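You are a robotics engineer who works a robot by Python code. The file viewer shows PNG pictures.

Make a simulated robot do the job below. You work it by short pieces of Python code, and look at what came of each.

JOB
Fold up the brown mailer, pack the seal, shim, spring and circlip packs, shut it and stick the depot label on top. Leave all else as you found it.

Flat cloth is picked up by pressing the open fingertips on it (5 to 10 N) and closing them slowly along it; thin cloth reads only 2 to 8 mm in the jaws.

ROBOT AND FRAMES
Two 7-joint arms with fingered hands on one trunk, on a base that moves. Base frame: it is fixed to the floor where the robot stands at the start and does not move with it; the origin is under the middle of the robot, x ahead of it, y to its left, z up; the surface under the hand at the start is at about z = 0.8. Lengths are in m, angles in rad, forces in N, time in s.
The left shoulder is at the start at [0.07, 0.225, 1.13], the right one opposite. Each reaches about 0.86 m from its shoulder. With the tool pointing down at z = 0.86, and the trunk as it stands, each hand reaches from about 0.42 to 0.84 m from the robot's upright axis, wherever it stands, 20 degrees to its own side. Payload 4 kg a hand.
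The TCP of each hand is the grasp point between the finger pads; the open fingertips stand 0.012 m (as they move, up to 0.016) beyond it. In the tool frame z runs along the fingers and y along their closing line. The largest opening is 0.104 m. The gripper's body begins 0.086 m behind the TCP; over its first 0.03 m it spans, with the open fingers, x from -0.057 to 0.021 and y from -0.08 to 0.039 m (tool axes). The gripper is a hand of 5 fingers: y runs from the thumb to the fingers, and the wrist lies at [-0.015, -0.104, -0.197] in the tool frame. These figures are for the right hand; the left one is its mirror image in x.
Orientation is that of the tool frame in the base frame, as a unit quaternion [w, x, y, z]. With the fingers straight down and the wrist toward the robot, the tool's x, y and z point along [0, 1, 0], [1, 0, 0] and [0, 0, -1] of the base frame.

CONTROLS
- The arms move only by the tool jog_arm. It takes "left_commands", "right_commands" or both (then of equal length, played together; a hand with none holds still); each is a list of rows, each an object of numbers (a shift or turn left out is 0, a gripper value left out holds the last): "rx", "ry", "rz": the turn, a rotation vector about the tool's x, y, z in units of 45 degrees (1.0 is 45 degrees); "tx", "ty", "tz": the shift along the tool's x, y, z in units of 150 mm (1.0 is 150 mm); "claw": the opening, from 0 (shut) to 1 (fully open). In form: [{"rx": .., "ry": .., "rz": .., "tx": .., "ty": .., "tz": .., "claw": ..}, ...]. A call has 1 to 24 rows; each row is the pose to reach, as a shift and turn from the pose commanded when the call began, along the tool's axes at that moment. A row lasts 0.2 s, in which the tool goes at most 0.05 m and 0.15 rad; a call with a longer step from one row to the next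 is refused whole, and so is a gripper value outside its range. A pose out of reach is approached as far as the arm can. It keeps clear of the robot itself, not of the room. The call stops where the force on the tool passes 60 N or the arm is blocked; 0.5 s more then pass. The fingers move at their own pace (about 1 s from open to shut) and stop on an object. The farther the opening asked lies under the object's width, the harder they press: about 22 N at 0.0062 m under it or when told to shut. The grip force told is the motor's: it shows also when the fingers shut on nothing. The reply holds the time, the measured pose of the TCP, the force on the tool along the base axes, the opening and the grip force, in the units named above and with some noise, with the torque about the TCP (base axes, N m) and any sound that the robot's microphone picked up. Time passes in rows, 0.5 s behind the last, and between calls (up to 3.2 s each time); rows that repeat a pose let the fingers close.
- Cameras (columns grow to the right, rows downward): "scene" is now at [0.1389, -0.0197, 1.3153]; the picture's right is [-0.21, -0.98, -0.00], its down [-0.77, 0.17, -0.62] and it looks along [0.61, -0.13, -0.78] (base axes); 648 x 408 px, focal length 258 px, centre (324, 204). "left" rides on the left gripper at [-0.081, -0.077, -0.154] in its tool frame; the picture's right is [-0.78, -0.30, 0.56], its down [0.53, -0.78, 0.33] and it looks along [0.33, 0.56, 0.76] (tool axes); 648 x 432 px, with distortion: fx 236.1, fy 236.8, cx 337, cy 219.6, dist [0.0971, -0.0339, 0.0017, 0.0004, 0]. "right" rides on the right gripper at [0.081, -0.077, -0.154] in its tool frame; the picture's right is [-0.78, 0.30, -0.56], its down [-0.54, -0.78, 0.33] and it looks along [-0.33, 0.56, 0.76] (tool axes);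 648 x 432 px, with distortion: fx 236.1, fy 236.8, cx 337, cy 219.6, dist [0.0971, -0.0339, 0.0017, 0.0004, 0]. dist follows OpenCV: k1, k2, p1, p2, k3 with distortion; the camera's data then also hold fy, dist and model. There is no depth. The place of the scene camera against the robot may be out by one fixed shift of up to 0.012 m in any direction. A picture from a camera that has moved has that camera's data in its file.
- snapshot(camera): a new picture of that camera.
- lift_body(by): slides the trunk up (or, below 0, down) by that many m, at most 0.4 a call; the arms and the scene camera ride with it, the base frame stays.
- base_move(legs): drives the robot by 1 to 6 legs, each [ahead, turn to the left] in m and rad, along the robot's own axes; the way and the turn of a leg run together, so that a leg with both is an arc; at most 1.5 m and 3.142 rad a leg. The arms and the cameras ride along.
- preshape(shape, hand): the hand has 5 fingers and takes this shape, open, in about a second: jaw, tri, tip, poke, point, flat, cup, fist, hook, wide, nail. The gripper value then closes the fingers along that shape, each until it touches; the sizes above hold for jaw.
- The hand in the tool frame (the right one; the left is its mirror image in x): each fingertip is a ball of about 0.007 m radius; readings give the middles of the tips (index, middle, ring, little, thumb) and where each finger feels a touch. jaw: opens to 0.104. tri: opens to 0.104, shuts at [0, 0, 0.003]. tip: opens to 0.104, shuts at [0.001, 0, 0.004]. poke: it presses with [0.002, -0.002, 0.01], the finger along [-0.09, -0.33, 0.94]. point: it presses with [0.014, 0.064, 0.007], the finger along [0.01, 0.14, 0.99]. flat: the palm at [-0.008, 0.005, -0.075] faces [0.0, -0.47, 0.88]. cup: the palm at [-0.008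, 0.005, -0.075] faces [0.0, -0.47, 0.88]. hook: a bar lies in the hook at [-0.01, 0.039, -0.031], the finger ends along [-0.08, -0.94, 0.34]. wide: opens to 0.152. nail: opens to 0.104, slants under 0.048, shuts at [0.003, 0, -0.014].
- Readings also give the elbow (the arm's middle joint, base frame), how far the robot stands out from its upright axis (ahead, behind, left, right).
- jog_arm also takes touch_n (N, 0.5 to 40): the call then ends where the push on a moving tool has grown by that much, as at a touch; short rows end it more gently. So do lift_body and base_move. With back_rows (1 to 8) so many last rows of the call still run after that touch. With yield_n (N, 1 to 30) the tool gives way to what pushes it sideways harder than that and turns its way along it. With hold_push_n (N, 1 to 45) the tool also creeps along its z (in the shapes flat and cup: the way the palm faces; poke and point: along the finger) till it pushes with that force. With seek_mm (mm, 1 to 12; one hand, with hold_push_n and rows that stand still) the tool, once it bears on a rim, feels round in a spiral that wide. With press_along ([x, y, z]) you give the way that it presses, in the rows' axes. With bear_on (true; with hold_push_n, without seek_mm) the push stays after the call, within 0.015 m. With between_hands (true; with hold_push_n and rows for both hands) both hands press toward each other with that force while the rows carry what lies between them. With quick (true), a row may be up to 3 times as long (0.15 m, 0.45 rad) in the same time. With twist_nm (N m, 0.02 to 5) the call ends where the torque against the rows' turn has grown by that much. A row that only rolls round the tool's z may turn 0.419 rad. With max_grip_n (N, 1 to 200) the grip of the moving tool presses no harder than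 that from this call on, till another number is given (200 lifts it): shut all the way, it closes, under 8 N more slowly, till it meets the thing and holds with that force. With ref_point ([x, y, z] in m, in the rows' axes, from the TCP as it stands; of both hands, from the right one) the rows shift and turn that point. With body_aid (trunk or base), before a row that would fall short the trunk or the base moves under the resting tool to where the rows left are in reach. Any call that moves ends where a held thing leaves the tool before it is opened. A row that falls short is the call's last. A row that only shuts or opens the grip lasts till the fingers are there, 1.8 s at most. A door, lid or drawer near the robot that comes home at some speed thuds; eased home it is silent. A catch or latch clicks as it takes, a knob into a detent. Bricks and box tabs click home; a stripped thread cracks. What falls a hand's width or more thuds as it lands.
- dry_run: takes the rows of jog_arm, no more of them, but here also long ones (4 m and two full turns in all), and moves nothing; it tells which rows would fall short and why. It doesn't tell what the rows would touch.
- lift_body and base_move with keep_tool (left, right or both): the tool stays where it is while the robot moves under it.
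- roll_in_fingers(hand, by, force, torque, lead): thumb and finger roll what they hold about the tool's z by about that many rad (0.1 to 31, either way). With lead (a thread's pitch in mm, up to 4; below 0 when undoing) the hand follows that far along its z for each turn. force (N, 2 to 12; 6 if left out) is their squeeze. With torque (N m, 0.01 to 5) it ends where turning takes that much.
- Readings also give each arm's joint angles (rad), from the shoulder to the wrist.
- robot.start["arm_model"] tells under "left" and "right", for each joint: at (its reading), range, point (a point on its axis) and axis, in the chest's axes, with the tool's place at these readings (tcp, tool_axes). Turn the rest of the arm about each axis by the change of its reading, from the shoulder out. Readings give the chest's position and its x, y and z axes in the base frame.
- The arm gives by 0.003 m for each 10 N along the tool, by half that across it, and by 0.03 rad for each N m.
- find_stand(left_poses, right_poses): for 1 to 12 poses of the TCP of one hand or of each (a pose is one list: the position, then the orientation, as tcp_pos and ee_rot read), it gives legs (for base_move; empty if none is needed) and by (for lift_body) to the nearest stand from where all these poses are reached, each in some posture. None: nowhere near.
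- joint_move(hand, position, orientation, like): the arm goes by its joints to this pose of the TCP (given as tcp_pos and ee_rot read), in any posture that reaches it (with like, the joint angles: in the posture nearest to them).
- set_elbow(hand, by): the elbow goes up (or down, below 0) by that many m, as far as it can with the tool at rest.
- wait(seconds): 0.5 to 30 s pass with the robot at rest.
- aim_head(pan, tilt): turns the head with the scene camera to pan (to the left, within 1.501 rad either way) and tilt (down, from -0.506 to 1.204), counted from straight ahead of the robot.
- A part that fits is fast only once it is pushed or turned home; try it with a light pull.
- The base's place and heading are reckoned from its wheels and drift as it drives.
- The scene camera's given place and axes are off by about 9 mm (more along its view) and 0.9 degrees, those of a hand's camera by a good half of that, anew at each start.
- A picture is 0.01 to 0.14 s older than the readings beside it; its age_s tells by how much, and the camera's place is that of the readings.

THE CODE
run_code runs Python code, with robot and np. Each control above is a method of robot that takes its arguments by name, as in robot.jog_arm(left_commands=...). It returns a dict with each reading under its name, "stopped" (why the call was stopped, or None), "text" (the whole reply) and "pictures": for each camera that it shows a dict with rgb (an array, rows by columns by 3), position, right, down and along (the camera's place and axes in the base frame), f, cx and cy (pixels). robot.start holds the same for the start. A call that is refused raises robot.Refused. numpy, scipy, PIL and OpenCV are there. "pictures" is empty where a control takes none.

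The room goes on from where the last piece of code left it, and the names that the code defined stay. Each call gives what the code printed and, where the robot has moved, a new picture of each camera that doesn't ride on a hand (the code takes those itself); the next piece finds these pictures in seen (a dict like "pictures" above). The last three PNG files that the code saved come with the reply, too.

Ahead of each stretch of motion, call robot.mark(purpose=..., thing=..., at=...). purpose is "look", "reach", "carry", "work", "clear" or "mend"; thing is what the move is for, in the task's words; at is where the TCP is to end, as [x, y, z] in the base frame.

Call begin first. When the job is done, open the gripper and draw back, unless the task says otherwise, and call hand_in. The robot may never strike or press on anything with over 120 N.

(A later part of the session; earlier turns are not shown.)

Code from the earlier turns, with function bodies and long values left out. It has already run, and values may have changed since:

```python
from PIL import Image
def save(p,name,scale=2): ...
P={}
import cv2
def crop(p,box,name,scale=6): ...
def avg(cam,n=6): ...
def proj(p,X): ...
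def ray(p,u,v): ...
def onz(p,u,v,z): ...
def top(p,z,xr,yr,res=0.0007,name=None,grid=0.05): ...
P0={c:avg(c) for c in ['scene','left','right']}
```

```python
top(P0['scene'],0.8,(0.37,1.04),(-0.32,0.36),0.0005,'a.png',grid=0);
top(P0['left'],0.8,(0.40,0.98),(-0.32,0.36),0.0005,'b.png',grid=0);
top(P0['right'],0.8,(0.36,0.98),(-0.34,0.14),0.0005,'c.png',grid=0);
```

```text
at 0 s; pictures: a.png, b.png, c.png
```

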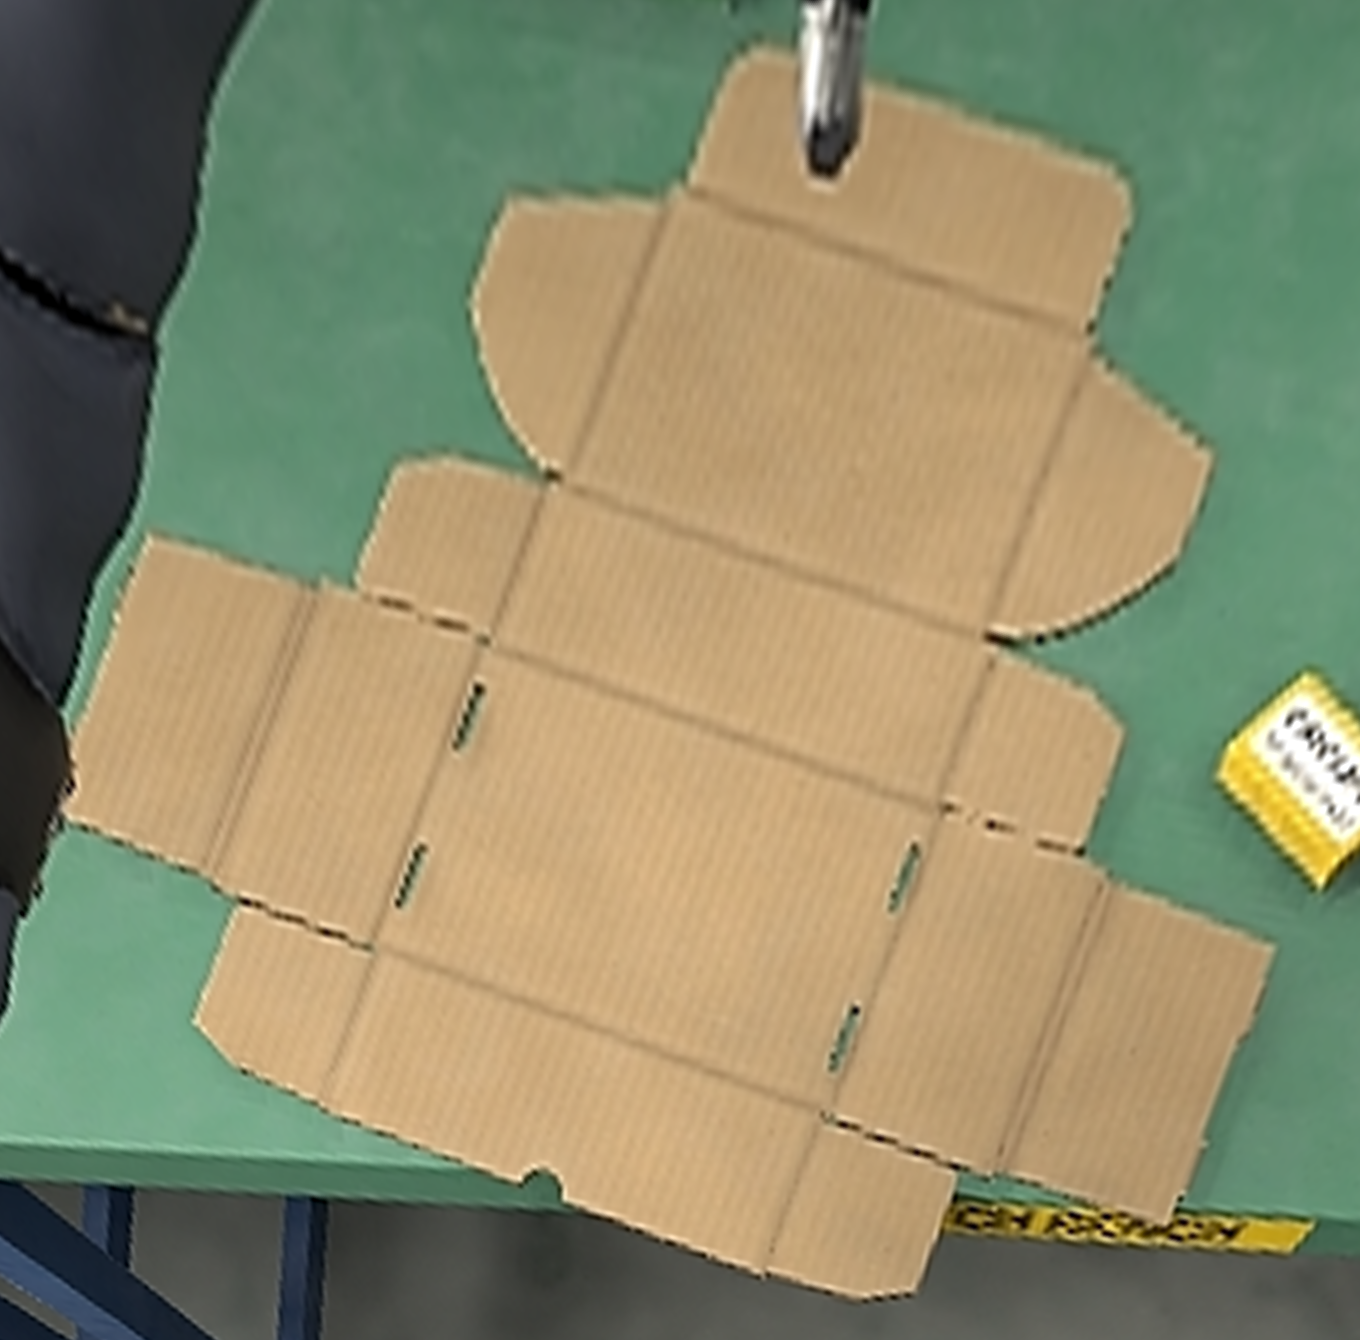

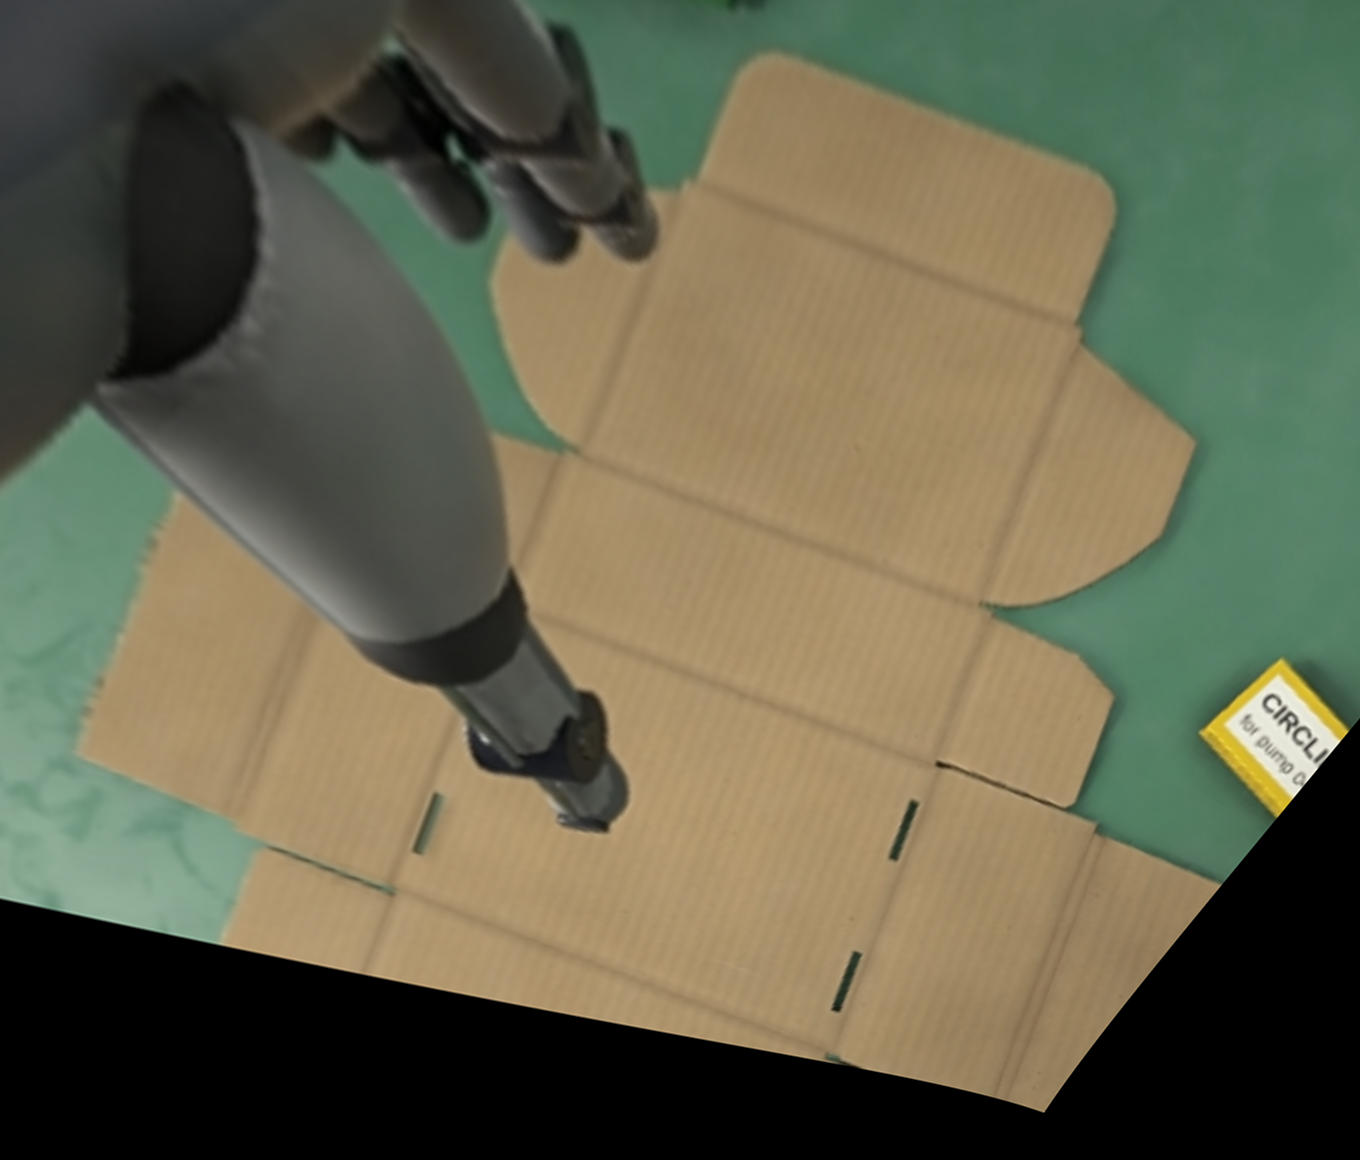

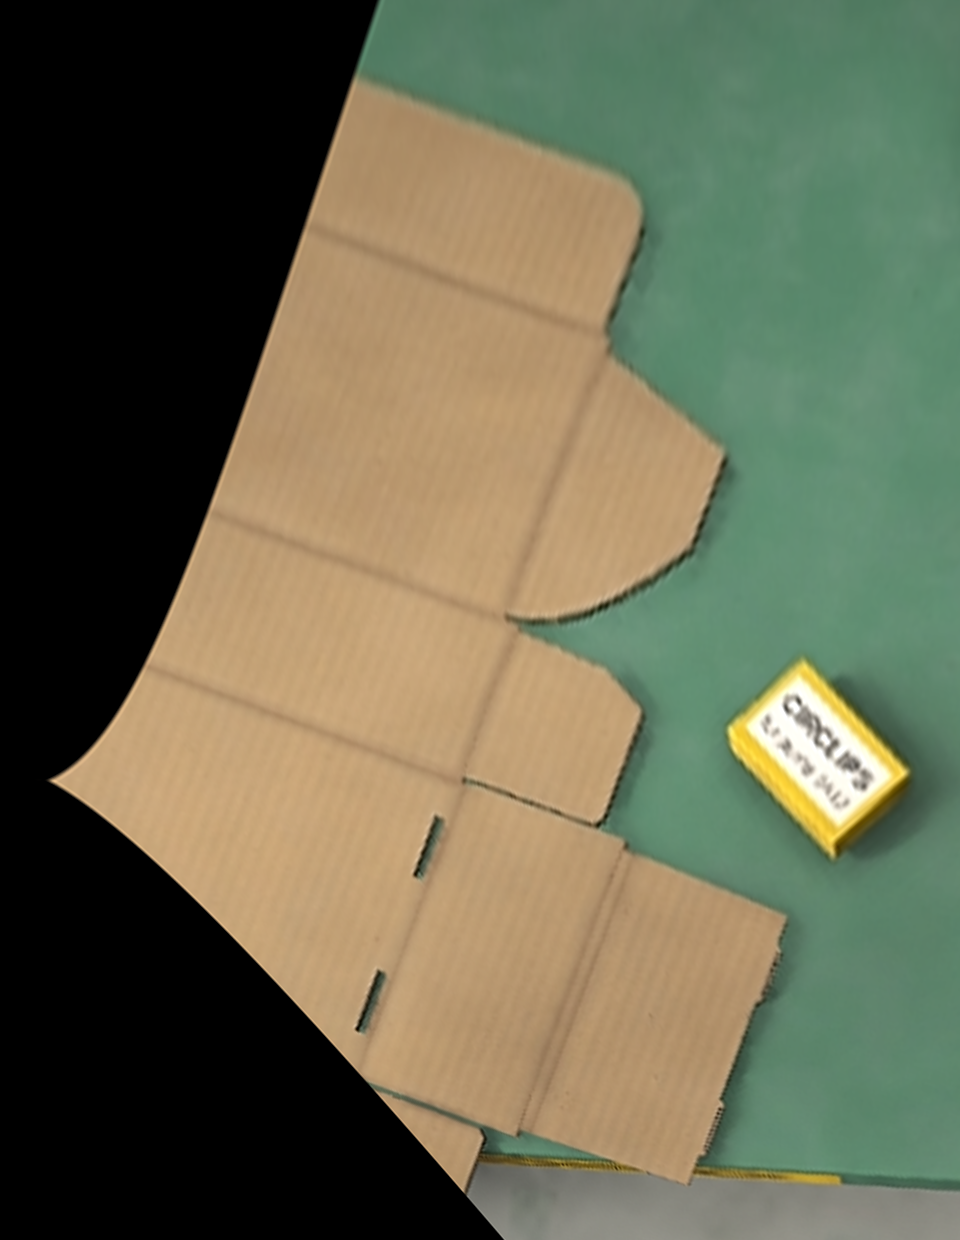

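```python
from scipy.spatial.transform import Rotation as Ro
from scipy.optimize import least_squares
def Rq(q): return Ro.from_quat([q[1],q[2],q[3],q[0]]).as_matrix()
def qR(R):
    q=Ro.from_matrix(R).as_quat(); return [float(q[3]),float(q[0]),float(q[1]),float(q[2])]
S=robot.start
def tips(s,h): return np.array(s[h+'_tcp_pos'])+np.array(s[h+'_fingertips'])@Rq(s[h+'_ee_rot']).T
def overlay(p,pts,box,name=None,scale=6,rad=0.007):
    im=Image.fromarray(p['rgb']).crop(box); im=np.array(im.resize((int(im.width*scale),int(im.height*scale)),Image.LANCZOS))
    for X in pts:
        uv=proj(p,X); r=p['f']*rad/((X-p['position'])@p['along'])*scale
        c=((uv+0.5-np.array(box[:2]))*scale).round().astype(int)
        cv2.circle(im,(int(c[0]),int(c[1])),max(2,int(r)),(255,0,0),1)
    if name: Image.fromarray(im).save(name)
    return im
a=overlay(P0['scene'],tips(S,'left'),(230,40,330,130),scale=7)
b=overlay(P0['scene'],tips(S,'right'),(450,90,550,180),scale=7)
Image.fromarray(np.hstack([a,b])).save('a.png')
a=overlay(P0['left'],tips(S,'left'),(260,160,420,380),scale=4)
b=overlay(P0['right'],tips(S,'right'),(260,170,420,390),scale=4)
Image.fromarray(np.hstack([a,b])).save('b.png')
obs={'scene':(1.04,0.36,dict(sRB1=(916,843),sRB2=(893,911),sRF1=(857,1006),sRF2=(833,1073),sLB1=(480,683),sLB2=(458,750),sLF1=(422,843),sLF2=(399,908),cRB=(942,807),cRF=(826,1115),cLF=(374,947),cLB=(488,641),hR=(985,636),hL=(567,481),wR1=(1214,455),wR2=(1177,565),eRBa=(1125,731),eRBb=(1088,688),iRB=(1276,946),iRF=(1170,1223),oRB=(1105,872),oRF=(993,1180),iLF=(62,817),iLB=(150,535),tR=(1090,328),tL=(690,190))),
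'left':(0.98,0.36,dict(sRB1=(914,801),sRB2=(893,859),sRF1=(857,953),sRF2=(836,1010),sLF1=(437,794),sLF2=(417,852),cRB=(937,765),cRF=(833,1057),cLF=(393,891),hR=(982,605),hL=(580,452),wR1=(1196,441),wR2=(1162,537),eRBa=(1115,696),eRBb=(1078,655),oRB=(1096,823),iLF=(77,755),tR=(1076,324),tL=(700,181))),
'right':(0.98,0.14,dict(sRB1=(440,817),sRB2=(419,877),sRF1=(381,971),sRF2=(360,1031),cRB=(464,780),hR=(505,615),wR1=(725,453),wR2=(692,547),eRBa=(642,708),eRBb=(606,667),oRB=(626,843),oRF=(518,1134),iRB=(787,916),iRF=(690,1182),tR=(606,332)))}
UV={c:{k:proj(P0[c],[o[0]-v[1]*0.0005,o[1]-v[0]*0.0005,0.8]) for k,v in o[2].items()} for c,o in obs.items()}
names=list(UV['scene'])
def corr(p,x):
    q=dict(p); B=np.stack([p['right'],p['down'],p['along']],1)
    q['position']=p['position']+B@x[:3]; B2=B@Ro.from_rotvec(x[3:6]).as_matrix()
    q['right'],q['down'],q['along']=B2.T; return q
cams=['scene','left','right']
def res(x):
    r=[]; z=x[18]; pts=x[19:].reshape(-1,3)
    for i,c in enumerate(cams):
        q=corr(P0[c],x[6*i:6*i+6])
        for k,uv in UV[c].items():
            r+=list((proj(q,pts[names.index(k)])-uv)/0.5)
        r+=list(x[6*i:6*i+3]/(0.008 if i==0 else 0.003))+list(x[6*i+3:6*i+6]/(0.01 if i==0 else 0.006))
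    for k,pt in zip(names,pts): r.append((pt[2]-z)/(0.0003 if k[0] in 'sc' else 0.01))
    return np.array(r)
x0=np.r_[np.zeros(18),0.8,np.array([onz(P0['scene'],*UV['scene'][k],0.8) for k in names]).ravel()]
f=least_squares(res,x0); x=f.x
np.set_printoptions(precision=4,suppress=True,linewidth=150)
print(x[:18].reshape(3,6),x[18],f.cost)
for k,pt in zip(names,x[19:].reshape(-1,3)): print(k,pt)
```

```text
[[ 0.0073  0.0113  0.0017 -0.0221 -0.0061  0.0084]
 [-0.0048  0.0053 -0.0038  0.0004  0.0048  0.0021]
 [ 0.0039 -0.0014  0.0069 -0.0016  0.0072  0.0024]] 0.8079918462987862 26.34629584086385
sRB1 [ 0.5732 -0.0932  0.808 ]
sRB2 [ 0.5443 -0.0828  0.8079]
sRF1 [ 0.4981 -0.0647  0.8081]
sRF2 [ 0.4695 -0.054   0.8079]
sLB1 [0.6533 0.1136 0.808 ]
sLB2 [0.6222 0.1243 0.808 ]
sLF1 [0.5775 0.1421 0.808 ]
sLF2 [0.5487 0.1527 0.808 ]
cRB [ 0.591  -0.1049  0.808 ]
cRF [ 0.4467 -0.0523  0.808 ]
cLF [0.5296 0.1648 0.808 ]
cLB [0.6728 0.1096 0.808 ]
hR [ 0.6687 -0.1266  0.8107]
hL [0.7457 0.0711 0.8082]
wR1 [ 0.7498 -0.2327  0.8091]
wR2 [ 0.7032 -0.2162  0.8083]
eRBa [ 0.6242 -0.1922  0.81  ]
eRBb [ 0.6448 -0.1744  0.8091]
iRB [ 0.5226 -0.262   0.8111]
iRF [ 0.3949 -0.214   0.8088]
oRB [ 0.5618 -0.1832  0.8061]
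oRF [ 0.4188 -0.1301  0.8065]
iLF [0.5962 0.3174 0.8079]
iLB [0.7253 0.271  0.808 ]
tR [ 0.8087 -0.1744  0.8084]
tL [0.8806 0.0121 0.8064]
at 0 s; pictures: a.png, b.png
```

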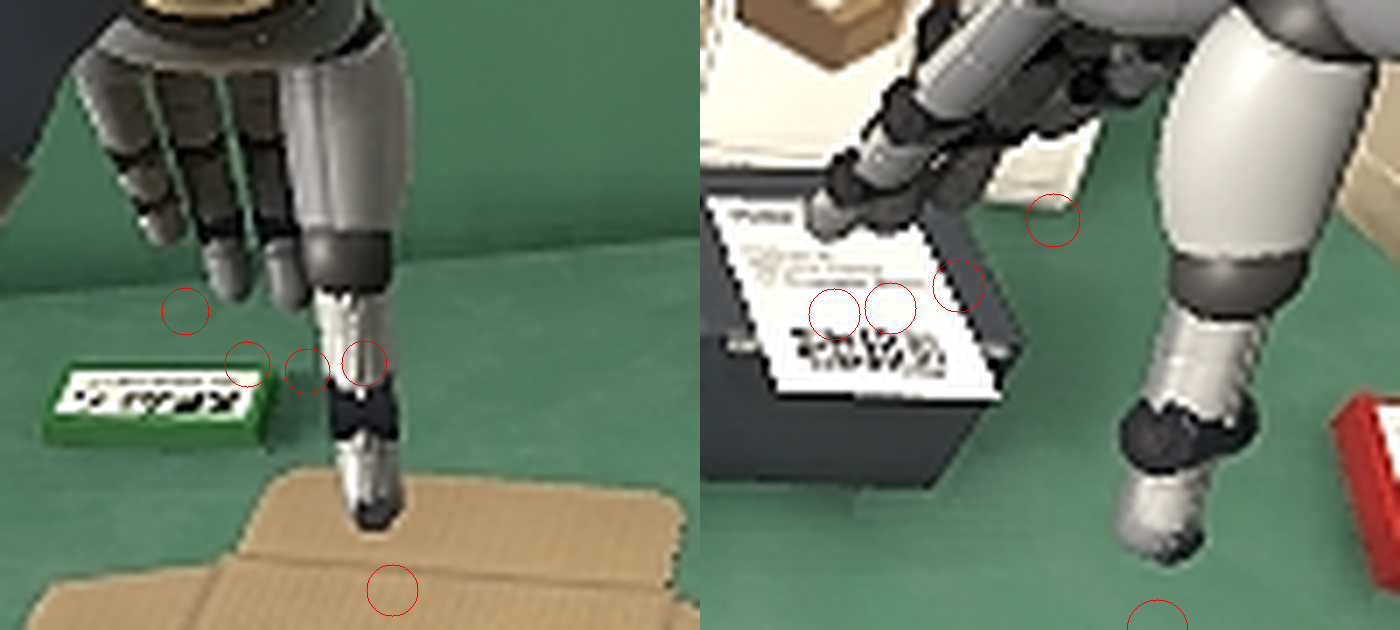

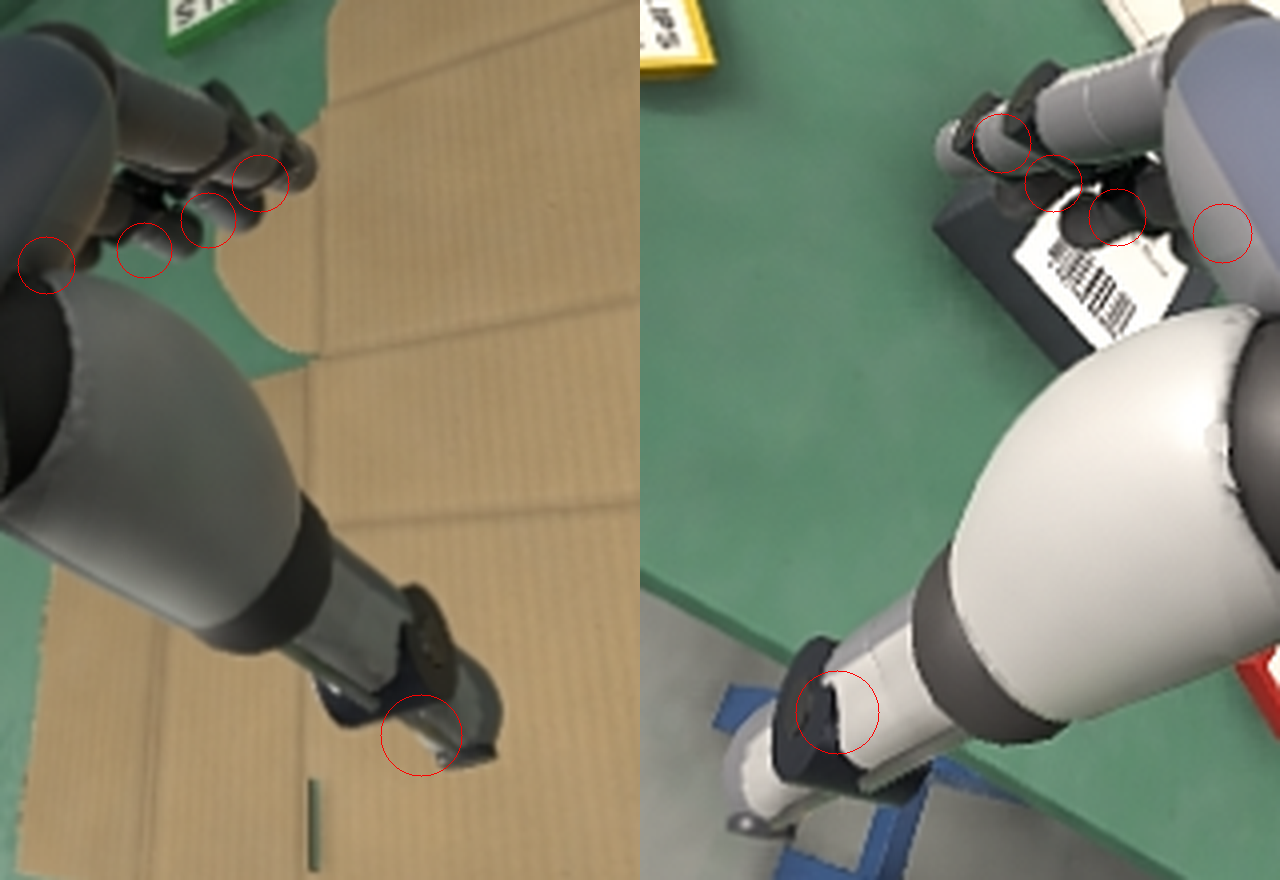

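```python
def cp(box,scale,u,v): return np.array([u,v])/scale+np.array(box)-0.5
TL=tips(S,'left');TR=tips(S,'right')
FT={'scene':[(TL[4],cp((230,40),7,370,502)),(TL[1],cp((230,40),7,290,285)),(TL[2],cp((230,40),7,228,280)),(TL[3],cp((230,40),7,160,222)),(TR[4],cp((450,90),7,460,530)),(TR[0],cp((450,90),7,128,215))],
'left':[(TL[0],cp((260,160),4,290,165)),(TL[1],cp((260,160),4,236,205)),(TL[2],cp((260,160),4,174,232)),(TL[4],cp((260,160),4,462,718))],
'right':[(TR[0],cp((260,170),4,323,148)),(TR[1],cp((260,170),4,380,190)),(TR[2],cp((260,170),4,448,220)),(TR[4],cp((260,170),4,127,770))]}
def res2(x):
    r=list(res(x))
    for i,c in enumerate(cams):
        q=corr(P0[c],x[6*i:6*i+6])
        for X,uv in FT[c]: r+=list((proj(q,X)-uv)/(0.7 if i==0 else 1.5))
    return np.array(r)
f=least_squares(res2,x); x=f.x
print(x[:18].reshape(3,6),x[18],f.cost); print(f.fun[-28:])
CX={c:x[6*i:6*i+6].copy() for i,c in enumerate(cams)}
PT={k:pt for k,pt in zip(names,x[19:].reshape(-1,3))}
cen=np.mean([PT[k] for k in ['sRB1','sRB2','sRF1','sRF2','sLB1','sLB2','sLF1','sLF2']],0)
ey=np.mean([PT['sL'+k]-PT['sR'+k] for k in ['B1','B2','F1','F2']],0); ey[2]=0; ey/=np.linalg.norm(ey); ex=np.cross(ey,[0,0,1])
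print(cen,np.degrees(np.arctan2(ex[1],ex[0])))
for k in names: print(k,np.round([(PT[k]-cen)@ex*1000,(PT[k]-cen)@ey*1000,(PT[k]-cen)[2]*1000],1))
```

```text
[[ 0.0079  0.0123  0.0024 -0.0201 -0.0091  0.0052]
 [-0.0077  0.0034 -0.0005  0.0012  0.0058 -0.0046]
 [ 0.0079 -0.0018  0.0103  0.0011  0.0037  0.0002]] 0.8026888101409235 35.125891525121204
[ 0.3322 -0.1494 -0.3782  0.2882 -0.2836 -0.2467  0.6158  0.4482 -0.8043 -0.4949  1.1143  0.3004 -0.4061  0.7128 -0.2057  0.2797 -0.5424  0.83
 -0.4026 -0.7071  0.1869  0.2548  0.0143  0.2324 -0.1207  1.0922  0.8473 -0.8042]
[0.5657 0.0318 0.8027] -20.711049209685015
sRB1 [  56.3 -111.5    0. ]
sRB2 [  25.1 -112.1   -0.1]
sRF1 [ -25.2 -111.7    0.1]
sRF2 [ -56.1 -112.    -0.1]
sLB1 [ 57.1 112.4   0. ]
sLB2 [ 23.8 111.3   0. ]
sLF1 [-24.9 112.    0.1]
sLF2 [-56.  111.5  -0. ]
cRB [  77.3 -116.1    0. ]
cRF [ -78.3 -118.6    0. ]
cLF [-78.3 115.9   0. ]
cLB [ 77.  115.8   0. ]
hR [ 158.9 -108.4    2.5]
hL [159.5 105.8   0.7]
wR1 [ 274.7 -179.5    0.4]
wR2 [ 224.4 -180.8   -0.3]
eRBa [ 140.6 -186.7    1.6]
eRBb [ 153.7 -162.3    0.7]
iRB [  70.1 -289.5    2. ]
iRF [ -68.6 -290.5    0.2]
oRB [  78.2 -200.8   -2.2]
oRF [ -76.5 -202.4   -1.6]
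iLF [-70.5 284.1  -0.5]
iLB [ 68.2 287.2   0. ]
tR [ 309.5 -102.7   -0.3]
tL [308.6  99.3  -1.2]
at 0 s; pictures: none, as the robot has not moved
```

```python
def C(p,c): return corr(p,CX[c])
a=overlay(C(P0['left'],'left'),TL,(335,300,405,370),scale=10)
b=overlay(C(P0['right'],'right'),TR,(270,320,340,390),scale=10)
Image.fromarray(np.hstack([a,b])).save('a.png')
crop(P0['scene'],(420,95,600,190),'b.png',8)
top(C(P0['scene'],'scene'),0.8,(0.3,1.2),(-0.9,0.5),0.001,'c.png',grid=0.1);
```

```text
at 0 s; pictures: a.png, b.png, c.png
```

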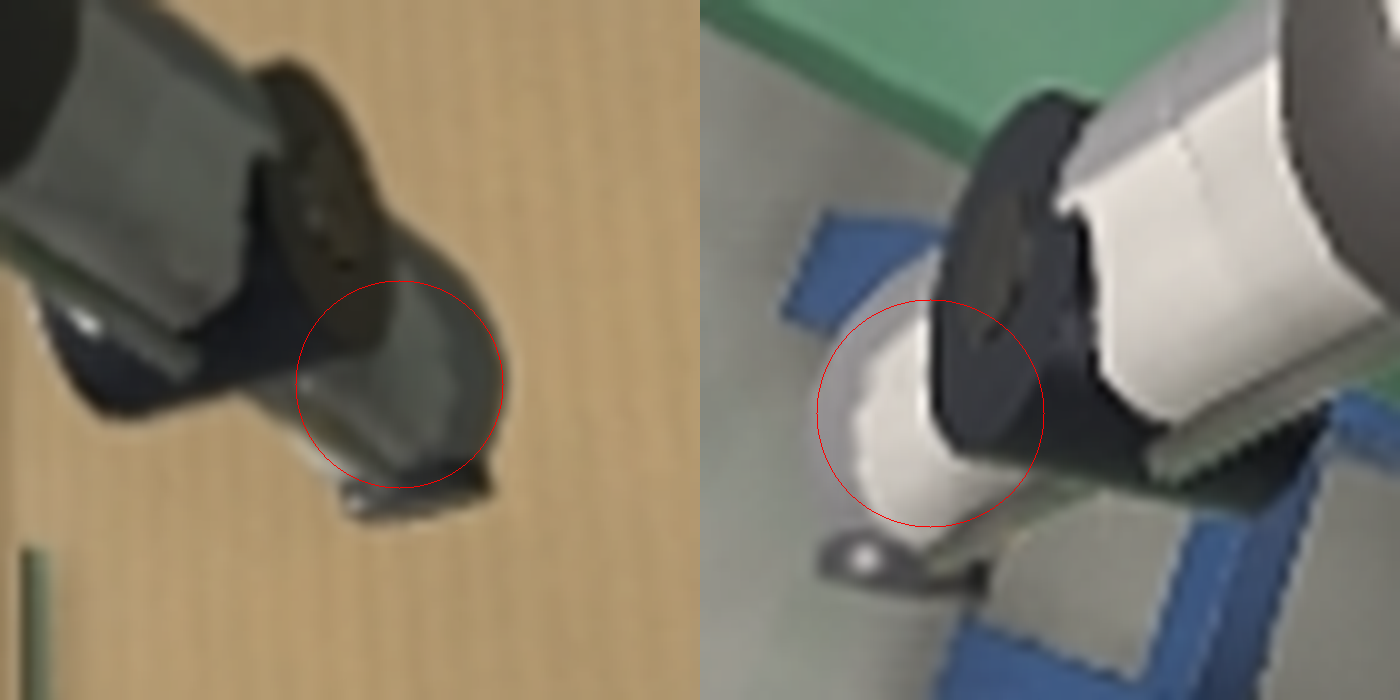

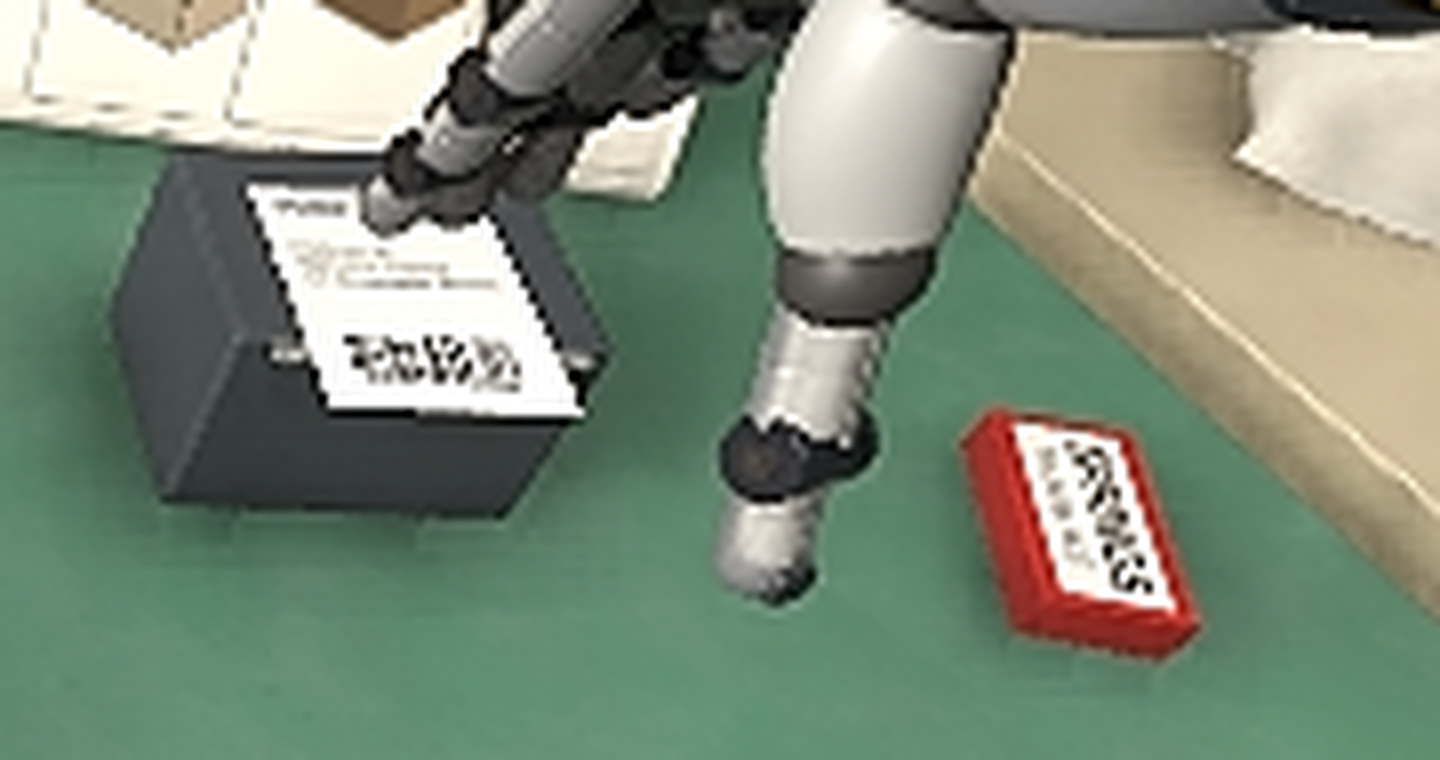

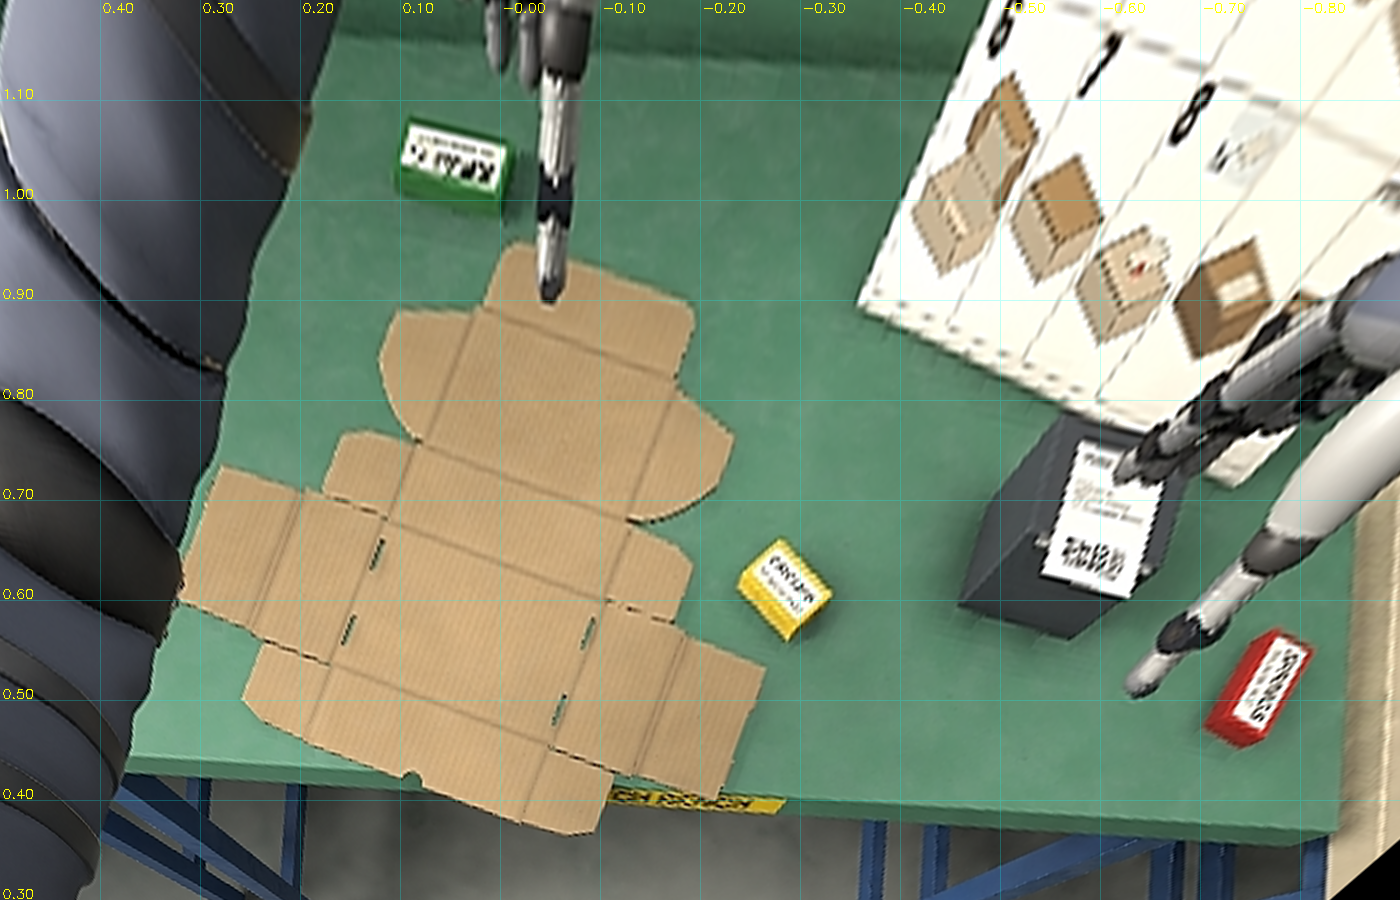

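```python
AM=robot.start['arm_model']
def fk(h,q,full=False):
    m=AM[h]; R=np.eye(3); t=np.zeros(3); pts=[]; axs=[]
    for i in range(7):
        p=np.array(m['point'][i]); a=np.array(m['axis'][i]); a=a/np.linalg.norm(a)
        pts.append(R@p+t); axs.append(R@a)
        Ri=Ro.from_rotvec(a*(q[i]-m['at'][i])).as_matrix()
        t=R@(p-Ri@p)+t; R=R@Ri
    P=R@np.array(m['tcp'])+t; Rt=R@np.array(m['tool_axes']).T
    return (P,Rt,np.array(pts),np.array(axs)) if full else (P,Rt)
def tri(obs):
    A=np.zeros((3,3));b=np.zeros(3)
    for p,uv in obs:
        d=ray(p,*uv); M=np.eye(3)-np.outer(d,d); A+=M; b+=M@p['position']
    X=np.linalg.solve(A,b); return X,[np.round(proj(p,X)-uv,1) for p,uv in obs]
ps=C(P0['scene'],'scene');pr=C(P0['right'],'right');pl=C(P0['left'],'left')
Rr=Rq(S['right_ee_rot']);pr0=np.array(S['right_tcp_pos'])
for n,a,b in [('iMCP',(1205,208),(985,450)),('iPIP',(1160,255),(857,480)),('iDIP',(1140,272),(824,487)),('t0',(1280,225),(1030,670)),('t1',(1262,315),(820,805)),('tIP',(1247,365),(735,840))]:
    X,e=tri([(ps,cp((0,0),2.4,*a)),(pr,cp((0,0),2.4,*b))]); print(n,Rr.T@(X-pr0),e)
for h in ['left','right']:
    P,Rt,pts,axs=fk(h,AM[h]['at'],True); print(h,(pts-P)@Rt)
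print('upper,fore',np.linalg.norm(pts[3]-pts[1]),np.linalg.norm(pts[5]-pts[3]))
for n,uv in [('legL',(486/2.4,800/2.4)),('legL2',(372/2.4,795/2.4)),('legR',(1105/2.4,697/2.4)),('legR2',(1197/2.4,740/2.4))]: print(n,onz(ps,*uv,0))
print('base front',onz(ps,790/2.4,850/2.4,0.25))
for uv in [(260,655),(1490,470),(1000,540)]: print('edge',onz(ps,uv[0]/2.4,uv[1]/2.4,0.8))
print('sheet',tri([(ps,cp((0,0),2.4,893,249)),(pr,cp((0,0),2.4,812,271))]),tri([(ps,cp((0,0),2.4,1305,13)),(pr,cp((0,0),2.4,1341,430))]))
```

```text
iMCP [ 0.0053  0.0333 -0.0757] [array([-0.1, -1.2]), array([-1.9,  2.5])]
iPIP [ 0.0168  0.0353 -0.0419] [array([0., 0.]), array([ 0. , -0.1])]
iDIP [ 0.0178  0.0423 -0.0241] [array([0.3, 0.4]), array([ 0.2, -1.1])]
t0 [ 0.0076 -0.0237 -0.0945] [array([ 2.1, -0.1]), array([-4. , -5.2])]
t1 [ 0.0081 -0.0458 -0.052 ] [array([0.6, 0. ]), array([-0.8, -1.6])]
tIP [ 0.0056 -0.0541 -0.0213] [array([-0.6, -0.1]), array([0.6, 1.5])]
left [[ 0.1935 -0.5394 -0.0908]
 [ 0.2635 -0.5393 -0.0907]
 [ 0.2609 -0.4439 -0.0642]
 [ 0.2398 -0.2182 -0.0155]
 [ 0.169  -0.1693 -0.0687]
 [ 0.015  -0.1045 -0.1973]
 [ 0.015  -0.0714 -0.1533]]
right [[ 0.2113 -0.3345 -0.1011]
 [ 0.1413 -0.3345 -0.1012]
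 [ 0.0663 -0.3533 -0.163 ]
 [-0.1128 -0.3776 -0.3082]
 [-0.091  -0.2831 -0.2794]
 [-0.0151 -0.1044 -0.1972]
 [-0.015  -0.0713 -0.1533]]
upper,fore 0.33061616717879966 0.31065834931641545
legL [0.4898 0.4846 0.    ]
legL2 [ 0.5467  0.702  -0.    ]
legR [ 0.4135 -0.777   0.    ]
legR2 [ 0.295  -0.9114  0.    ]
base front [ 0.2533 -0.0603  0.25  ]
edge [0.4287 0.3702 0.8   ]
edge [ 0.367  -0.8262  0.8   ]
edge [ 0.3982 -0.2977  0.8   ]
sheet (array([ 0.8912, -0.3544,  0.8049]), [array([-0. , -0.1]), array([-0.1,  0.1])]) (array([ 0.8402, -0.7897,  1.0666]), [array([-0.1,  0. ]), array([ 0.1, -0. ])])
at 0 s; pictures: none, as the robot has not moved
```

```python
rad=np.radians
def Rz(a): return Ro.from_rotvec([0,0,a]).as_matrix()
def Rx(a): return Ro.from_rotvec([a,0,0]).as_matrix()
def Ry(a): return Ro.from_rotvec([0,a,0]).as_matrix()
RN=np.array([[0,1,0],[1,0,0],[0,0,-1.]])
def ori(yaw,tilt=0,roll=0):
    # yaw: tool y turns left; tilt: fingers point toward +y (wrist lower); roll: fingers point to the left of y
    return Rz(rad(yaw))@Rx(rad(roll))@Ry(-rad(tilt))@RN
BX={'o':np.array([0.5657,0.0318,0.8027]),'a':rad(-20.71)}
def B2W(p): return BX['o']+np.asarray(p,float)@Rz(BX['a']).T
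def W2B(p): return (np.asarray(p,float)-BX['o'])@Rz(BX['a'])
def bpose(pt,R,off=(0,0,0)):
    Rw=Rz(BX['a'])@R; return B2W(pt)-Rw@np.array(off,float),Rw
def ik(h,P,R,q0,it=60):
    lo,hi=np.array(AM[h]['range']).T; q=np.array(q0,float)
    for i in range(it):
        p,Rt,pts,axs=fk(h,q,True)
        e=np.r_[P-p,0.3*Ro.from_matrix(R@Rt.T).as_rotvec()]
        if np.linalg.norm(e)<2e-4: break
        J=np.vstack([np.cross(axs,p-pts).T,0.3*axs.T])
        w=np.clip(np.minimum(q-lo,hi-q)/0.3,0.02,1)
        dq=w*((J*w).T@np.linalg.solve((J*w)@(J*w).T+1e-4*np.eye(6),e))
        dq*=min(1,0.4/np.abs(dq).max()); q=np.clip(q+dq,lo+0.01,hi-0.01)
    return q,np.linalg.norm(e)
rng=np.random.default_rng(0)
def best_ik(h,P,R,stand=(0,0,0,1.129),n=14):
    Rc=Rz(stand[2]); Pc=Rc.T@(P-np.array([stand[0],stand[1],stand[3]])); Rl=Rc.T@R
    lo,hi=np.array(AM[h]['range']).T; out=[]
    for i in range(n):
        q0=lo+(hi-lo)*rng.uniform(0.15,0.85,7); q,e=ik(h,Pc,Rl,q0,40)
        if e<1e-3: out.append((np.minimum(q-lo,hi-q).min(),q))
    if not out: return None
    m,q=max(out,key=lambda a:a[0]); return round(m,2),np.round(q,2)
TH=(0,-0.059,0.002);IX=(0.006,0.059,0.003)
keys={'Lhold':('left',bpose((-0.02,0.03,0.01),ori(0,25))),
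'Lhold2':('left',bpose((0.01,0.04,0.01),ori(-80,0))),
'Rwing':('right',bpose((0.30,-0.145,0.007),ori(-24,-15),(0,0.02,0))),
'Rwing_end':('right',bpose((0.0,-0.145,0.2),ori(0,20),(0,0.03,0))),
'Rfront':('right',bpose((-0.15,-0.07,-0.012),ori(20,45),TH)),
'Rside':('right',bpose((0,-0.29,0.007),ori(90,20),(0,-0.02,0))),
'Rroll':('right',bpose((0,-0.11,0.03),ori(90,0))),
'Lside':('left',bpose((0,0.29,0.007),ori(-90,20),(0,-0.02,0))),
'Lroll':('left',bpose((0,0.11,0.03),ori(-90,0))),
'Rhold':('right',bpose((0,-0.05,0.01),ori(45,0))),
'seals':('left',(np.array([1.0,0.04,0.815]),ori(-12,15))),
'springs':('right',(np.array([0.5,-0.74,0.815]),ori(60,0))),
}
for st in [(0,0,0,1.129),(0.1,0,0,1.129),(0.15,0,0,1.129),(0.15,0,0,1.23)]:
    print(st)
    for k,(h,(P,R)) in keys.items():
        wr=P+R@np.array([-0.015 if h=='right' else 0.015,-0.104,-0.197]); sh=np.array([st[0]+0.07,0.225 if h=='left' else -0.225,st[3]])
        print('  ',k,round(np.linalg.norm(wr-sh),3),best_ik(h,P,R,st,8))
```

```text
(0, 0, 0, 1.129)
   Lhold 0.383 (np.float64(0.01), array([ 0.08, -0.39,  0.01,  1.99,  0.11, -1.08, -0.56]))
   Lhold2 0.569 (np.float64(0.51), array([ 1.02,  0.3 , -0.86,  1.08, -1.68,  1.5 ,  1.94]))
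   Rwing 0.675 None
   Rwing_end 0.313 (np.float64(0.26), array([ 2.38,  0.19, -2.28,  2.25,  1.13, -1.38,  2.4 ]))
   Rfront 0.362 (np.float64(0.44), array([ 0.17,  0.21, -1.18,  2.07, -1.08, -1.35,  1.17]))
   Rside 0.421 (np.float64(0.68), array([ 1.15,  1.26, -1.58,  1.83, -0.76,  0.57,  1.81]))
   Rroll 0.448 (np.float64(0.79), array([ 1.49,  0.7 , -1.77,  1.72,  1.63, -0.7 , -0.26]))
   Lside 0.715 None
   Lroll 0.594 (np.float64(0.48), array([ 1.61,  0.39, -2.09,  0.9 , -0.52,  1.24,  1.4 ]))
   Rhold 0.435 (np.float64(0.25), array([ 0.41, -0.16, -0.34,  1.78,  0.03, -1.57, -0.04]))
   seals 0.811 None
   springs 0.736 None
(0.1, 0, 0, 1.129)
   Lhold 0.302 (np.float64(0.22), array([ 0.09,  0.48, -0.67,  2.29, -0.08, -1.06,  0.57]))
   Lhold2 0.473 (np.float64(0.9), array([ 1.3 ,  0.65, -1.56,  1.61,  1.88, -1.01, -0.97]))
   Rwing 0.576 (np.float64(0.33), array([ 0.9 , -0.07, -0.07,  1.04, -0.28, -1.68,  0.81]))
   Rwing_end 0.237 None
   Rfront 0.331 (np.float64(0.01), array([-0.95, -0.39, -0.69,  2.18, -2.14, -0.28,  1.41]))
   Rside 0.341 (np.float64(0.37), array([ 1.02,  1.5 , -1.59,  2.15, -0.78,  0.44,  1.75]))
   Rroll 0.352 (np.float64(0.41), array([ 1.46,  0.85, -1.79,  2.11,  1.28, -0.71,  0.12]))
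   Lside 0.623 (np.float64(0.31), array([ 1.48,  0.57, -2.26,  0.59, -0.11,  1.67,  0.95]))
   Lroll 0.495 (np.float64(0.71), array([ 1.24,  0.72, -1.38,  1.5 , -1.2 ,  1.3 ,  1.87]))
   Rhold 0.349 (np.float64(0.39), array([ 1.48,  0.51, -1.89,  2.12,  0.64, -1.16,  1.46]))
   seals 0.715 None
   springs 0.688 None
(0.15, 0, 0, 1.129)
   Lhold 0.266 (np.float64(0.1), array([ 0.2 ,  0.7 , -0.97,  2.41, -0.25, -1.15,  0.92]))
   Lhold2 0.425 (np.float64(0.66), array([ 1.03,  0.7 , -1.24,  1.82, -1.52,  1.16,  2.34]))
   Rwing 0.527 (np.float64(0.22), array([ 0.93,  0.36, -0.75,  1.34,  0.44, -1.78,  1.28]))
   Rwing_end 0.207 None
   Rfront 0.326 (np.float64(0.31), array([-0.46,  0.16, -1.18,  2.2 , -1.64, -1.13,  1.18]))
   Rside 0.305 (np.float64(0.24), array([-0.5 ,  0.82,  0.28,  2.27, -1.48,  1.11,  2.15]))
   Rroll 0.305 (np.float64(0.24), array([ 0.52,  0.69, -0.75,  2.28,  1.02, -1.37, -0.08]))
   Lside 0.579 (np.float64(0.38), array([ 1.14,  0.85, -1.32,  1.01, -0.8 ,  1.63,  1.27]))
   Lroll 0.447 (np.float64(0.53), array([ 0.91,  0.73, -0.95,  1.73,  1.69, -1.47, -1.11]))
   Rhold 0.308 (np.float64(0.25), array([ 1.08,  0.55, -1.55,  2.27,  0.49, -1.46,  1.27]))
   seals 0.667 None
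   springs 0.669 None
(0.15, 0, 0, 1.23)
   Lhold 0.343 (np.float64(0.37), array([-0.34,  0.26, -0.47,  2.14, -0.19, -0.66,  0.29]))
   Lhold2 0.463 (np.float64(0.53), array([ 0.46,  0.4 , -0.65,  1.65, -1.98,  1.48,  2.07]))
   Rwing 0.555 (np.float64(0.77), array([ 1.28,  0.47, -1.72,  1.18,  1.02, -1.23,  1.67]))
   Rwing_end 0.224 None
   Rfront 0.404 (np.float64(0.01), array([ 0.43,  0.22, -2.  ,  1.91, -1.09, -2.  ,  1.68]))
   Rside 0.369 (np.float64(0.47), array([-0.42,  1.15, -0.26,  2.04,  1.95, -0.59, -1.4 ]))
   Rroll 0.351 (np.float64(0.34), array([-0.03,  0.04, -0.2 ,  2.11,  0.57, -1.66, -0.83]))
   Lside 0.615 (np.float64(0.49), array([ 1.26,  0.66, -2.05,  0.7 , -0.29,  1.51,  0.87]))
   Lroll 0.479 (np.float64(0.59), array([ 0.7 ,  0.64, -0.9 ,  1.58, -1.62,  1.42,  1.86]))
   Rhold 0.36 (np.float64(0.43), array([ 0.51,  0.5 , -1.22,  2.08,  0.15, -1.33,  0.91]))
   seals 0.697 None
   springs 0.693 None
at 0 s; pictures: none, as the robot has not moved
```

```python
from scipy.spatial.transform import Slerp, RotationSpline
from scipy.interpolate import PchipInterpolator
ST={'s':robot.start}
def upd(r):
    s=dict(ST['s']); s.update({k:v for k,v in r.items() if k!='pictures'}); ST['s']=s; return r
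def cur(h): s=ST['s']; return np.array(s[h+'_tcp_pos'],float),Rq(s[h+'_ee_rot'])
def curq(h): return np.array(ST['s'][h+'_joint angles'])
def dense(way,m=200):
    # way: list of (P,R[,claw]); smooth curve through them
    P=np.array([w[0] for w in way]); Rs=Ro.from_matrix(np.array([w[1] for w in way]))
    d=np.maximum(np.linalg.norm(np.diff(P,axis=0),axis=1)/0.05,(Rs[:-1].inv()*Rs[1:]).magnitude()/0.15)+1e-3
    s=np.r_[0,np.cumsum(d)]; t=np.linspace(0,s[-1],m)
    Pp=PchipInterpolator(s,P)(t) if len(way)>2 else P[0]+np.outer(t/s[-1],P[1]-P[0])
    Rr=Slerp(s,Rs)(np.clip(t,0,s[-1]))
    cl=[(si,w[2]) for si,w in zip(s,way) if len(w)>2 and w[2] is not None]
    c=np.interp(t,[a for a,b in cl],[b for a,b in cl]) if cl else None
    return Pp,Rr,c
def plan(way,step=0.04,rstep=0.13,n=None,ease=True):
    Pp,Rr,c=dense(way,400)
    d=np.maximum(np.linalg.norm(np.diff(Pp,axis=0),axis=1)/step,(Rr[:-1].inv()*Rr[1:]).magnitude()/rstep)+1e-9
    s=np.r_[0,np.cumsum(d)]
    if n is None: n=int(np.ceil(s[-1]))+(1 if ease and s[-1]>2 else 0)
    n=max(n,1); w=np.ones(n)
    if ease and n>=4 and n-1>=s[-1]: w[0]=w[-1]=0.5
    idx=np.clip(np.searchsorted(s,np.cumsum(w)/w.sum()*s[-1]-1e-9),0,399); idx[-1]=399
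    return [(Pp[i],Rr[int(i)].as_matrix(),None if c is None else float(c[i])) for i in idx]
def rows(h,poses,base=None):
    P0_,R0=base if base is not None else cur(h); out=[]
    for p in poses:
        t=R0.T@(p[0]-P0_)/0.15; r=Ro.from_matrix(R0.T@p[1]).as_rotvec()/(np.pi/4)
        row=dict(tx=float(t[0]),ty=float(t[1]),tz=float(t[2]),rx=float(r[0]),ry=float(r[1]),rz=float(r[2]))
        if len(p)>2 and p[2] is not None: row['claw']=float(np.clip(p[2],0,1))
        out.append(row)
    return out
def brief(r,hs=('left','right')):
    s=ST['s']; print('t',s['t'],'stopped:',r.get('stopped'))
    for h in hs:
        P,R=cur(h); print(' ',h,'W',P,'B',W2B(P),'F',s[h+'_force'],'w',s[h+'_grip_width'],'g',s[h+'_grasp_force'],'q',np.round(s[h+'_joint angles'],2),'elb',s[h+'_elbow'])
    known=set(robot.start)
    for k,v in r.items():
        if k not in known: print('  *',k,v)
def jog(L=None,R=None,dry=False,quiet=False,**kw):
    n=max(len(L or []),len(R or [])); a={}
    if L: L=list(L)+[L[-1]]*(n-len(L)); a['left_commands']=rows('left',L)
    if R: R=list(R)+[R[-1]]*(n-len(R)); a['right_commands']=rows('right',R)
    if dry: r=robot.dry_run(**a); print(n,'rows:',r['text']); return r
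    r=upd(robot.jog_arm(**a,**kw))
    if not quiet: brief(r,[h for h,x in (('left',L),('right',R)) if x])
    return r
def mark(p,t,at): robot.mark(purpose=p,thing=t,at=[round(float(v),4) for v in at])
def cw(h,c=None): P,R=cur(h); return (P,R,c)
Lh=bpose((0.035,0.06,0.022),ori(-55,0))
Lw=[cw('left',1),(*bpose((0.04,0.04,0.09),ori(-45,0)),0.1),(*Lh,0)]
Lp=plan(Lw)
Rs=bpose((-0.20,-0.09,0.0),ori(25,30),(0,-0.03,-0.005))
Rw=[cw('right',1),(*bpose((-0.20,-0.14,0.09),ori(25,20),(0,-0.03,-0.005)),0.5),(*Rs,0.46)]
Rp=plan(Rw)
print(len(Lp),len(Rp),Rs[0]); jog(Lp,Rp,dry=True);
```

```text
12 13 [0.3752 0.0205 0.8134]
13 rows: right hand would fall short: row 3, 4, 5, 6, 7, 8, 9, 10, 11, 12, 13 (row 3: joint 4 at its end (1 is at the shoulder); short by 0.026 m and 0.017 rad; another posture of the arm reaches the last pose; with body_aid the robot looks for a place from which the rows are in reach)
left fingertips at the last pose, as now bent (base frame): [[0.627, 0.018, 0.822], [0.644, 0.021, 0.821], [0.661, 0.024, 0.825], [0.674, 0.031, 0.844], [0.604, 0.133, 0.823]]
right fingertips at the last pose, as now bent (base frame): [[0.426, 0.031, 0.841], [0.428, 0.014, 0.84], [0.428, -0.003, 0.844], [0.418, -0.019, 0.859], [0.325, 0.018, 0.783]]
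at 0 s; pictures: scene
```

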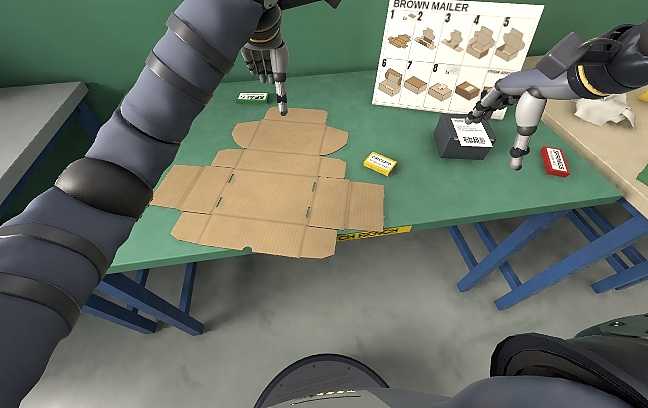

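```python
NT=(0,-0.03,-0.005)
Rs=bpose((-0.195,-0.105,0.004),ori(35,30),NT)
Rw=[cw('right',1),(np.array([0.43,-0.2,0.91]),ori(8,10),0.6),(*Rs,0.46)]
Rp=plan(Rw)
def farc(th,r,v,n=0.0):  # point on the front wall's outer side
    t=rad(th); return np.array([-0.078-r*np.cos(t)+n*(-np.sin(t)),v,r*np.sin(t)-n*np.cos(t)])
Rw2=[Rs]+[bpose(farc(th,0.066,-0.08,0.011),ori(35,30-th/8),NT) for th in (0,30,60,90,120)]
Rp2=plan(Rw2,ease=False)
print(len(Lp),len(Rp),len(Rp2)); jog(Lp,Rp+Rp2,dry=True);
```

```text
12 13 5
18 rows: right hand would fall short: row 6, 7, 8, 9, 10, 11, 12, 13, 14, 15, 16, 17, 18 (row 6: joint 4 at its end (1 is at the shoulder); short by 0.038 m and 0.052 rad; another posture of the arm reaches the last pose; with body_aid the robot looks for a place from which the rows are in reach)
left fingertips at the last pose, as now bent (base frame): [[0.627, 0.018, 0.822], [0.644, 0.021, 0.821], [0.661, 0.024, 0.825], [0.674, 0.031, 0.844], [0.604, 0.133, 0.823]]
right fingertips at the last pose, as now bent (base frame): [[0.569, 0.005, 0.881], [0.574, -0.012, 0.88], [0.577, -0.028, 0.884], [0.574, -0.045, 0.902], [0.46, -0.029, 0.852]]
at 0 s; pictures: scene
```

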